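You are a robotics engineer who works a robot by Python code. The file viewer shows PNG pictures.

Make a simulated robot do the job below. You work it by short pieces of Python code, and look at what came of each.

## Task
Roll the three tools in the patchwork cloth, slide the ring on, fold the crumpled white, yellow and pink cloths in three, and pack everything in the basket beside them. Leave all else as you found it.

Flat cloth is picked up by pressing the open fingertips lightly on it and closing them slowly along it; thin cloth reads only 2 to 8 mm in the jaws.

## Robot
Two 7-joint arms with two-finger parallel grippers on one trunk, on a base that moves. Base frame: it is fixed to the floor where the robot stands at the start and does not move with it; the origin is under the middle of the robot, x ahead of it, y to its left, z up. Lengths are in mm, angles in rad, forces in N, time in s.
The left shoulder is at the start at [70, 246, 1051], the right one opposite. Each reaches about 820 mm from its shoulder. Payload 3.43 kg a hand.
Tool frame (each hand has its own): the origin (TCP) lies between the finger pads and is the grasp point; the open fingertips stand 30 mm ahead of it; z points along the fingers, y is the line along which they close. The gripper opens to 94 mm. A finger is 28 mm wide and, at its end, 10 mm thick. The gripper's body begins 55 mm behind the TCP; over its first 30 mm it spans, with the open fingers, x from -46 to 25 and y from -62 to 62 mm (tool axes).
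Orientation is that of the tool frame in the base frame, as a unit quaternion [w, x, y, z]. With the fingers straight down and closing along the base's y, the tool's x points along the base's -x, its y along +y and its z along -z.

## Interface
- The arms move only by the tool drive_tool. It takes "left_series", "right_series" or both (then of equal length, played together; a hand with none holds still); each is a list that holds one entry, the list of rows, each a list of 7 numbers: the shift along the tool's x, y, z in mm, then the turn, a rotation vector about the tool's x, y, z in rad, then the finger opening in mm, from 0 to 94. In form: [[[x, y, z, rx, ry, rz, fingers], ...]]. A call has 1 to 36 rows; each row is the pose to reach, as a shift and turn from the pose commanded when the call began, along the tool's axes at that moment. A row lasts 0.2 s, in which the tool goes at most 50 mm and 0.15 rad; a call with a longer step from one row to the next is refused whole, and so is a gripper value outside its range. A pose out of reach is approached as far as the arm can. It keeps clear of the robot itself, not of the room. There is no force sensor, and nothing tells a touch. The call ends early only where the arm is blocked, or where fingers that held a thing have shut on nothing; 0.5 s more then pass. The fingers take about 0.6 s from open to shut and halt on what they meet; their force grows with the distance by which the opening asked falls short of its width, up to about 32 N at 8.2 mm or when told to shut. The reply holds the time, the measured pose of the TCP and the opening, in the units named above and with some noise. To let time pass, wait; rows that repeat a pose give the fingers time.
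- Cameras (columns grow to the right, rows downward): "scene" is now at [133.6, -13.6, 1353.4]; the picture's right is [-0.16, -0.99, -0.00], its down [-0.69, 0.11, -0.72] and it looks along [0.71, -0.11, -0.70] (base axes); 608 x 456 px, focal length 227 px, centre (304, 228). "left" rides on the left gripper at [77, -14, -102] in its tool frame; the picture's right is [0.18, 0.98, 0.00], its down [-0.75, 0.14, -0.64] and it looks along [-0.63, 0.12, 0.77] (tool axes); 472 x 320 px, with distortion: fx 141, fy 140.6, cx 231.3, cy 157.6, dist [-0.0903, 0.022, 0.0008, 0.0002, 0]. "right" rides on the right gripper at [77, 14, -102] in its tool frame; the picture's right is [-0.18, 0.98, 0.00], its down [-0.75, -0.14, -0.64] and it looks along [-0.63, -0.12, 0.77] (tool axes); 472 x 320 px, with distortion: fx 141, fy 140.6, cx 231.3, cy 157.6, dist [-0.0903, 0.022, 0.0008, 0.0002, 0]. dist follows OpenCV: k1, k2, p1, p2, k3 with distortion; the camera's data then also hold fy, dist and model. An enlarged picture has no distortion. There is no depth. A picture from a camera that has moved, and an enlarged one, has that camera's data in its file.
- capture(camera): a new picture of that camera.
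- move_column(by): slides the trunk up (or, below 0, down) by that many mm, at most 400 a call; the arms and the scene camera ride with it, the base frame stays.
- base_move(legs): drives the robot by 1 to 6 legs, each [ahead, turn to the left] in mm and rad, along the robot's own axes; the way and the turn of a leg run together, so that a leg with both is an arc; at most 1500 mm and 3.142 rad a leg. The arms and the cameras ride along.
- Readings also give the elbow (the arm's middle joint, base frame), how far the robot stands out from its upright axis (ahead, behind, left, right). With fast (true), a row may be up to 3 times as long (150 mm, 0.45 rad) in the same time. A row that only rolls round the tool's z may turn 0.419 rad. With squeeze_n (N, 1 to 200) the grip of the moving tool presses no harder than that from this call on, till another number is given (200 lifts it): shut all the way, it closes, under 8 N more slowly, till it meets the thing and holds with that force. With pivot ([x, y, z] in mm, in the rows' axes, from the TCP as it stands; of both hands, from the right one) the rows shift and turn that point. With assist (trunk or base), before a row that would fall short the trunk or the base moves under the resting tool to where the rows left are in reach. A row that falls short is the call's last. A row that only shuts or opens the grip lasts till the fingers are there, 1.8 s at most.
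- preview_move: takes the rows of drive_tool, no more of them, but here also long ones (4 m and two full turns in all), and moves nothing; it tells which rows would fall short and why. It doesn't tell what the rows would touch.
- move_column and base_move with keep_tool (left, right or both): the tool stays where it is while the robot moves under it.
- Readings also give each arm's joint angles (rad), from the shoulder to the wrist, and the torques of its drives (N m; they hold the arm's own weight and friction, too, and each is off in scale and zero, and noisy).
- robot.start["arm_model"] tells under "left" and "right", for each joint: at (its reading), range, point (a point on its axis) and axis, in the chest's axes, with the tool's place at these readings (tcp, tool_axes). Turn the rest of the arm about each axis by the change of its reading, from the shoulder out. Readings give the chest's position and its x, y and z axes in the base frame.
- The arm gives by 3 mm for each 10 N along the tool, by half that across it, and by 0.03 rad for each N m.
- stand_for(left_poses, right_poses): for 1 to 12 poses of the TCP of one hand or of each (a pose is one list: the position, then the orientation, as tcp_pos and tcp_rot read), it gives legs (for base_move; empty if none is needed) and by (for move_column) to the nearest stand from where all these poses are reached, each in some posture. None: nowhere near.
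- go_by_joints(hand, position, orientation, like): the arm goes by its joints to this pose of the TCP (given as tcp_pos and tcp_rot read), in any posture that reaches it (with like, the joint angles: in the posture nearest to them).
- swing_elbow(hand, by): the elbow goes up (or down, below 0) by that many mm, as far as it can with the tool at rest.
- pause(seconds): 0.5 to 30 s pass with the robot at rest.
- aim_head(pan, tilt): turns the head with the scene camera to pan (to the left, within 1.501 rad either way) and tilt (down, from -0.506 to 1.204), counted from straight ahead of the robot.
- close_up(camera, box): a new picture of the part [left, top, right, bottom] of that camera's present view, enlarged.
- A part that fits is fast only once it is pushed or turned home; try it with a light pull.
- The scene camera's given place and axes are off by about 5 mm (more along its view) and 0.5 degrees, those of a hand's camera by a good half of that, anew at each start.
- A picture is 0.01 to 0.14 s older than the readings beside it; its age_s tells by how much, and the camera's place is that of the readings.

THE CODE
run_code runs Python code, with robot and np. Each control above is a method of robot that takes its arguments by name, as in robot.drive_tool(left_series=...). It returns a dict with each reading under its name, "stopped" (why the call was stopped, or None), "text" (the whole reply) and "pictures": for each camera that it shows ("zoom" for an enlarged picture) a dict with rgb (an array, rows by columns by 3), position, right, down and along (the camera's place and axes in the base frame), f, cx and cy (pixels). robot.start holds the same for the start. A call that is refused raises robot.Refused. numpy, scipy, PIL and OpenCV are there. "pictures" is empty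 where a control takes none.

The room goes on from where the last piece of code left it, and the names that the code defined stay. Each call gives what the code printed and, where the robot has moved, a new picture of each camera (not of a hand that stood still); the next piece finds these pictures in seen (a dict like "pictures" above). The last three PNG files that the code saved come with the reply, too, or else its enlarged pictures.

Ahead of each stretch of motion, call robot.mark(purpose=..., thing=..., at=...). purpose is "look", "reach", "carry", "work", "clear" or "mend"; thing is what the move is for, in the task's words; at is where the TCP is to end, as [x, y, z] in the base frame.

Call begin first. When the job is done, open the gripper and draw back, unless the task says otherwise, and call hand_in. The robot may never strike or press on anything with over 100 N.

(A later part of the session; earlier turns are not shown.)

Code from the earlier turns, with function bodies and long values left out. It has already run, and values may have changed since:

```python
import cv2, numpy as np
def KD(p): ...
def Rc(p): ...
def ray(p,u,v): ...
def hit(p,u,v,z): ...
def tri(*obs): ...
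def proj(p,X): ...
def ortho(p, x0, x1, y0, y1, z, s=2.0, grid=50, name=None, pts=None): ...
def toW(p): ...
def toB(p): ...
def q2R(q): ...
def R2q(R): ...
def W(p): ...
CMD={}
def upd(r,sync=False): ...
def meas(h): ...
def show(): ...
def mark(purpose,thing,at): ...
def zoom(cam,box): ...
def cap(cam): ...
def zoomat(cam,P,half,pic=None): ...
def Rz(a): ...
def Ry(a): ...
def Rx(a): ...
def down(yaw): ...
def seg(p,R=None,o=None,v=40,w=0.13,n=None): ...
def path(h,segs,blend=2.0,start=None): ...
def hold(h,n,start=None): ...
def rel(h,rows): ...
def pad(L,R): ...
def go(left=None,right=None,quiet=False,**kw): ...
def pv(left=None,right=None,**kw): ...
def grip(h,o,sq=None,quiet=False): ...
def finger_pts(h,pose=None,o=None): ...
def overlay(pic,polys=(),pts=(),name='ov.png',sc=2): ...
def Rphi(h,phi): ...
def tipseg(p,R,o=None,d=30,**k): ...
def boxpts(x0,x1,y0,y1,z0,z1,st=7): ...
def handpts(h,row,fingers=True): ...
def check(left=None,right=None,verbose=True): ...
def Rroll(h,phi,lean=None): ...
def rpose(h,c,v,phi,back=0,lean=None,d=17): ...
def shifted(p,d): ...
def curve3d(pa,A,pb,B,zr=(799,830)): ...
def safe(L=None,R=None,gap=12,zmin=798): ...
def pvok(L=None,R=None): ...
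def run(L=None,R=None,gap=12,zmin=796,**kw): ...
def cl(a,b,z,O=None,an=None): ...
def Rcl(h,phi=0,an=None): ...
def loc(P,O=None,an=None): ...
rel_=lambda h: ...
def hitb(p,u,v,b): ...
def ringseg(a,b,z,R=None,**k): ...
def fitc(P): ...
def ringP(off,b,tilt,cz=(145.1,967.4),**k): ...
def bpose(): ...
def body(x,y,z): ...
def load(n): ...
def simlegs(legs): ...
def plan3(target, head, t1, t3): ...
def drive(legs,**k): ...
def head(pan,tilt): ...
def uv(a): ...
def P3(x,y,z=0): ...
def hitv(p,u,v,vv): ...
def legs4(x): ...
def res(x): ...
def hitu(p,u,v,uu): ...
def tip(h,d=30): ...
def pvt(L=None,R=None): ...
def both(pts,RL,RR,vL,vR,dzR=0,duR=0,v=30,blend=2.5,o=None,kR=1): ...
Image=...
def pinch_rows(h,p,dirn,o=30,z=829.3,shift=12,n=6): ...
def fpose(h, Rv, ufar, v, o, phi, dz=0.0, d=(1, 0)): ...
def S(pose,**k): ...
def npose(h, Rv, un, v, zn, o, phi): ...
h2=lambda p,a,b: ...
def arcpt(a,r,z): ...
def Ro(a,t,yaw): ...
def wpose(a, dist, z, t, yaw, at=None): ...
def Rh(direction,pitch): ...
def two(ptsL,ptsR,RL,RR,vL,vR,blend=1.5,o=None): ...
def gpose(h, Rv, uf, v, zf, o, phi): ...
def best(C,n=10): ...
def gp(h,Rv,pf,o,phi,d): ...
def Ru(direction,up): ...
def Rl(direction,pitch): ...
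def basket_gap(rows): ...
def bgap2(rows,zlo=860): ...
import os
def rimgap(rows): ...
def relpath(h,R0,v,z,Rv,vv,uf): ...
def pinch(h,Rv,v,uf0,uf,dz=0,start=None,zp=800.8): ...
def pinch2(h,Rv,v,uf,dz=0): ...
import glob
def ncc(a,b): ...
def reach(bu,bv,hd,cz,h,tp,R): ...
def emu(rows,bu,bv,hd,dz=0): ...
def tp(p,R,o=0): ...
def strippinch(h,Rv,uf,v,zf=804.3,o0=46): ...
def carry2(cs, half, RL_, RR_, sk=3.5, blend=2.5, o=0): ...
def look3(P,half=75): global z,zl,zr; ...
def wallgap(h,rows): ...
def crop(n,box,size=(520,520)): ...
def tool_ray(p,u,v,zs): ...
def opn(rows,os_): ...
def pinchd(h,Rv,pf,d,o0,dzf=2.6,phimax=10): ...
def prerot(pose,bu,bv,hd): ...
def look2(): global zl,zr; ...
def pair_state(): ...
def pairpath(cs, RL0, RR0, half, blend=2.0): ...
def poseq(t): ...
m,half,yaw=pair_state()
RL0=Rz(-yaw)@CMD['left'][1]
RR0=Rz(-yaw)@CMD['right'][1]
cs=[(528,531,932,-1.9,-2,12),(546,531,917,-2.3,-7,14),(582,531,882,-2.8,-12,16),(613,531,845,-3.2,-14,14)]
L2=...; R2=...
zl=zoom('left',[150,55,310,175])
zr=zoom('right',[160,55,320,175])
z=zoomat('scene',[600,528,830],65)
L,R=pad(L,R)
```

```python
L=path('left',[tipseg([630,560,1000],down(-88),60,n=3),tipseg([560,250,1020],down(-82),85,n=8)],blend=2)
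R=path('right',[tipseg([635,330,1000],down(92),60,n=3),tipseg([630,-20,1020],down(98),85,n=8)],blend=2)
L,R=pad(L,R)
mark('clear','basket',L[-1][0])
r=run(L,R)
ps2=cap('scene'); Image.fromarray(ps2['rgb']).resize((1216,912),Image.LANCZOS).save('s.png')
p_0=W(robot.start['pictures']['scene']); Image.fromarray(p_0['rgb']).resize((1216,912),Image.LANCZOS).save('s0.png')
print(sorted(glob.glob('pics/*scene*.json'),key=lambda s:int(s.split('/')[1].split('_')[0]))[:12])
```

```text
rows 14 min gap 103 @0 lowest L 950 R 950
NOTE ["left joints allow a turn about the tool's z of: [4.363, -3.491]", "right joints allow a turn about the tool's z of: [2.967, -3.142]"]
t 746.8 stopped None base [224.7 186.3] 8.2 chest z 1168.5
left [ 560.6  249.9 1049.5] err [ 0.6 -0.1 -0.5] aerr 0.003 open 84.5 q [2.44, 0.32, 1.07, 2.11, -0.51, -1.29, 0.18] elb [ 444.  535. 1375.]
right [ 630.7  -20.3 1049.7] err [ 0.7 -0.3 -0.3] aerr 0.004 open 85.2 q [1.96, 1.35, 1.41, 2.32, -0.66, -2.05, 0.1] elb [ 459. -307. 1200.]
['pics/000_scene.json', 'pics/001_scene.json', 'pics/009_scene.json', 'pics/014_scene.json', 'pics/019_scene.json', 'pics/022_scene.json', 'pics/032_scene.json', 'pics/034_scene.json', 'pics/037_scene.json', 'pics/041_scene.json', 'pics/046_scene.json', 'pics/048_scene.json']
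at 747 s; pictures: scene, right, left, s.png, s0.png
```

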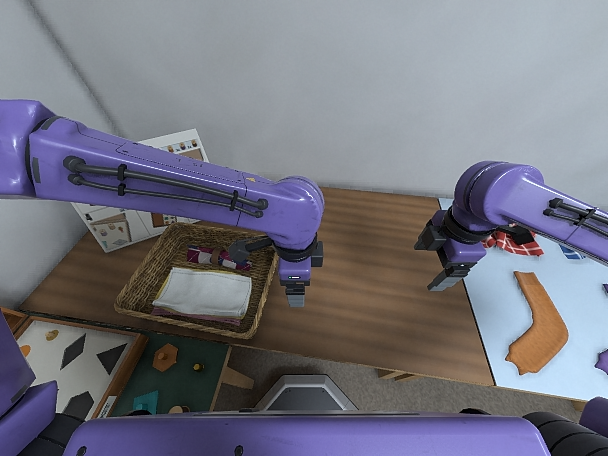

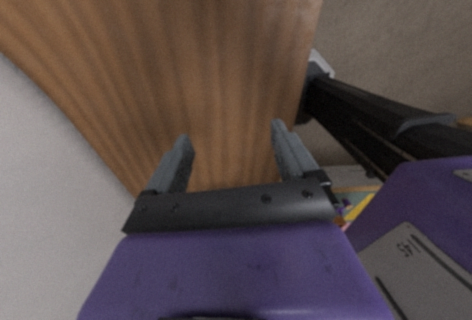

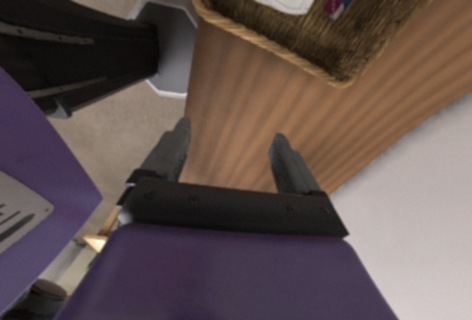

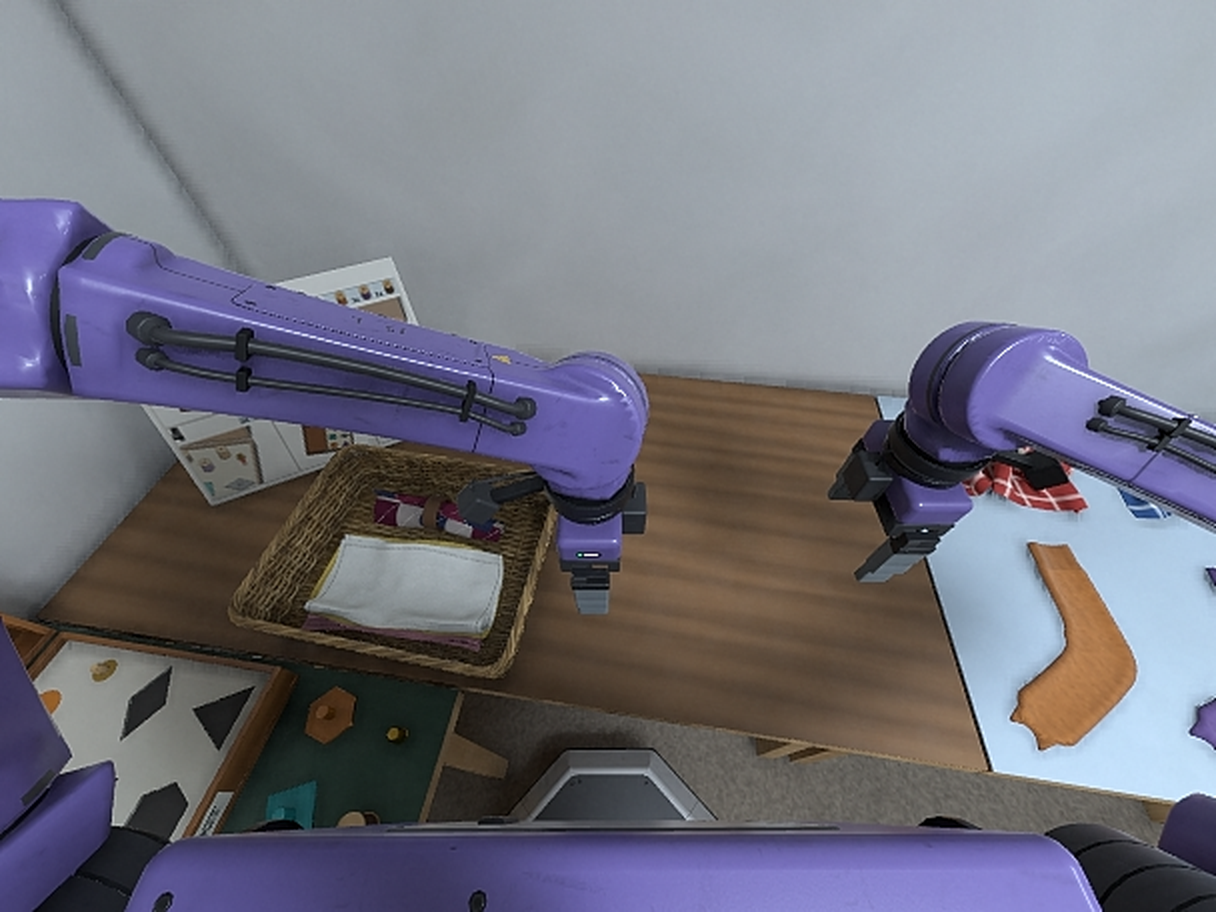

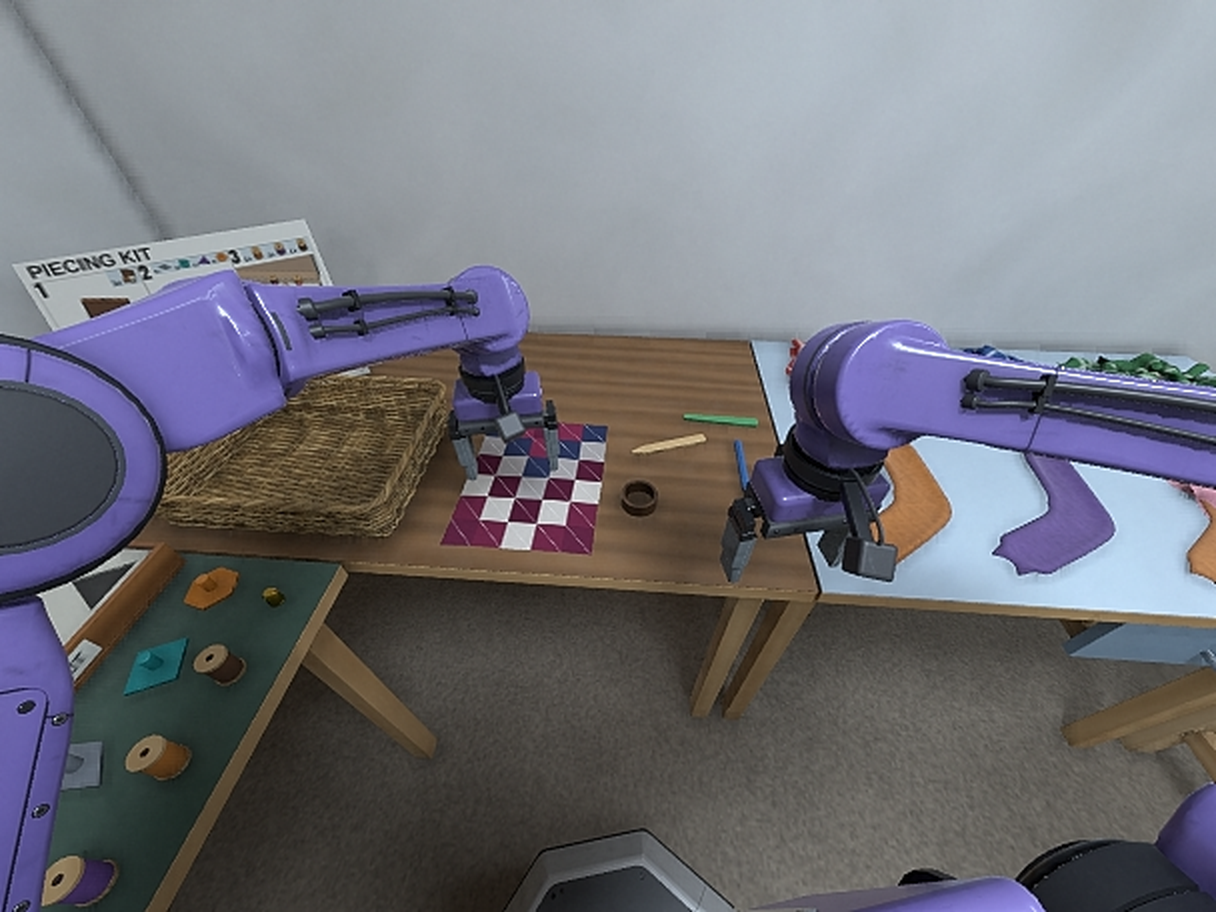

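```python
ims=[]
for p_ in (p_0,ps2):
    ortho(p_,230,1000,-520,760,803,s=1.0,grid=50,name='t.png'); ims.append(np.array(Image.open('t.png')))
Image.fromarray(np.vstack(ims)).save('o.png')
ims=[]
for p_ in (p_0,ps2):
    ortho(p_,420,820,300,740,885,s=1.6,grid=20,name='t.png'); ims.append(np.array(Image.open('t.png')))
Image.fromarray(np.hstack(ims)).save('b.png'); os.remove('t.png')
z=zoomat('scene',[610,528,830],70); Image.fromarray(z['rgb']).resize((1216,912),Image.LANCZOS).save('a.png')
```

```text
at 747 s; pictures: o.png, b.png, a.png
```

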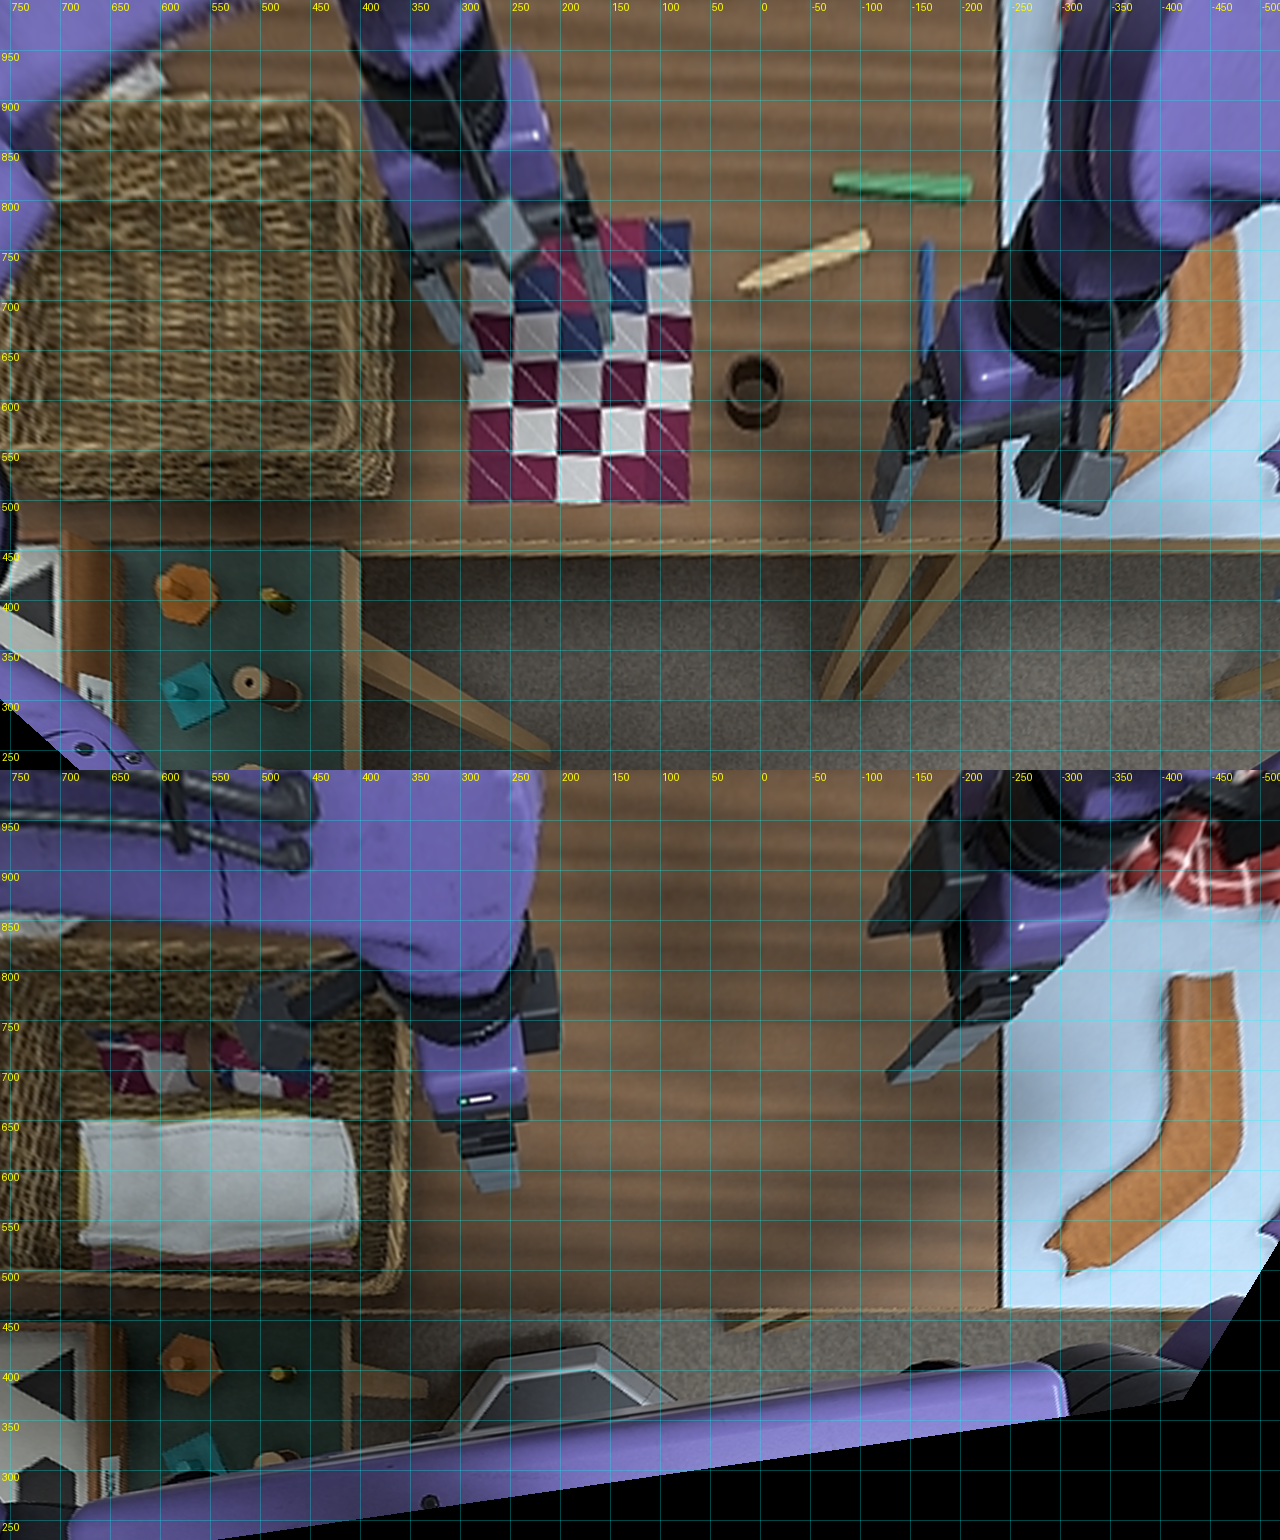

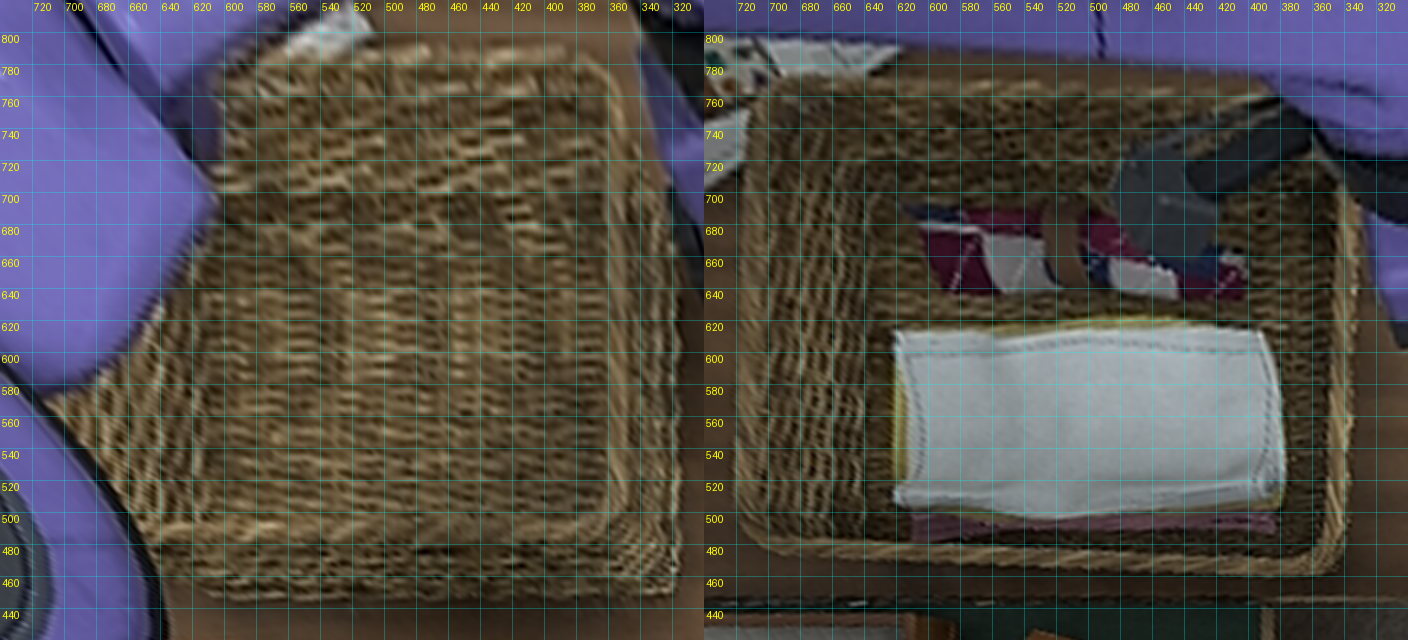

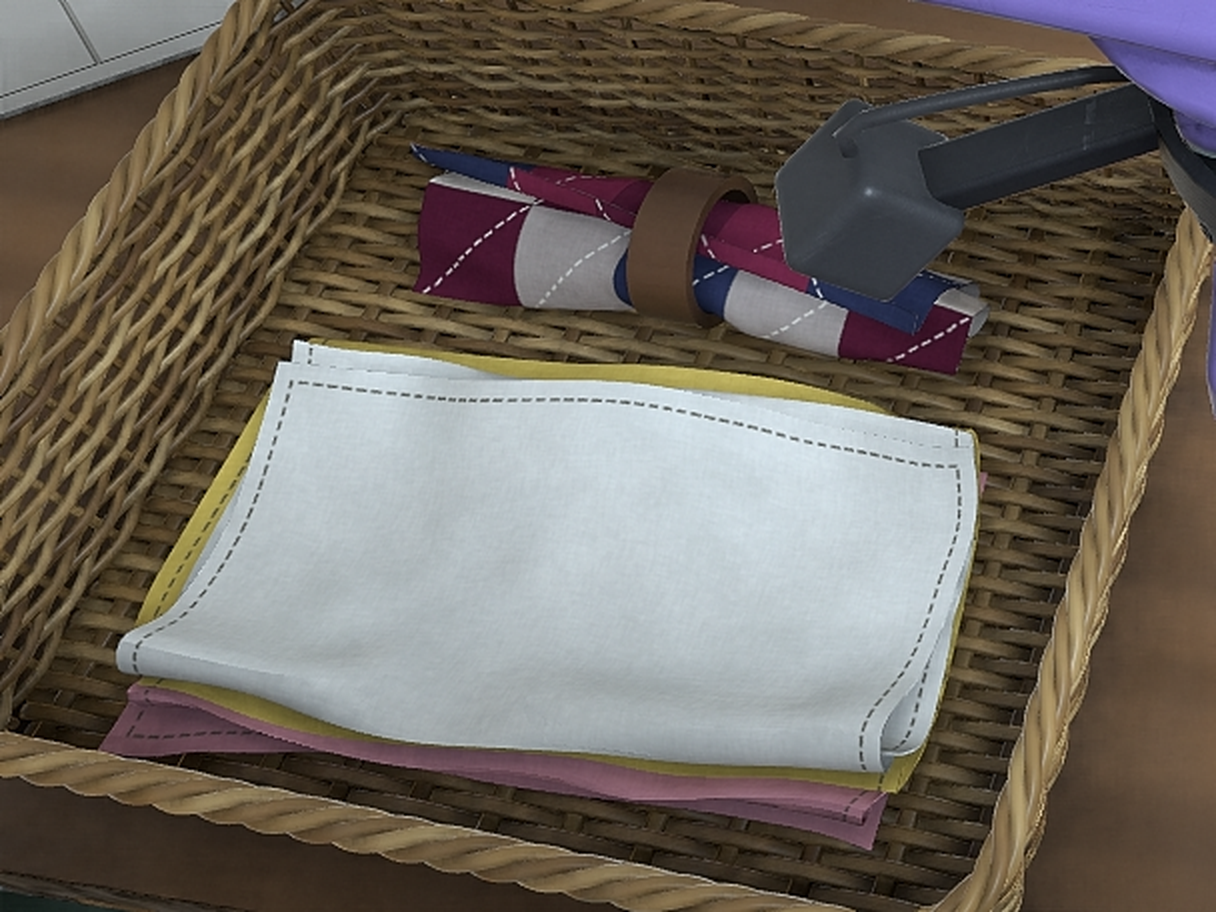

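Request:
hand_in()

```text
Handed in.
```

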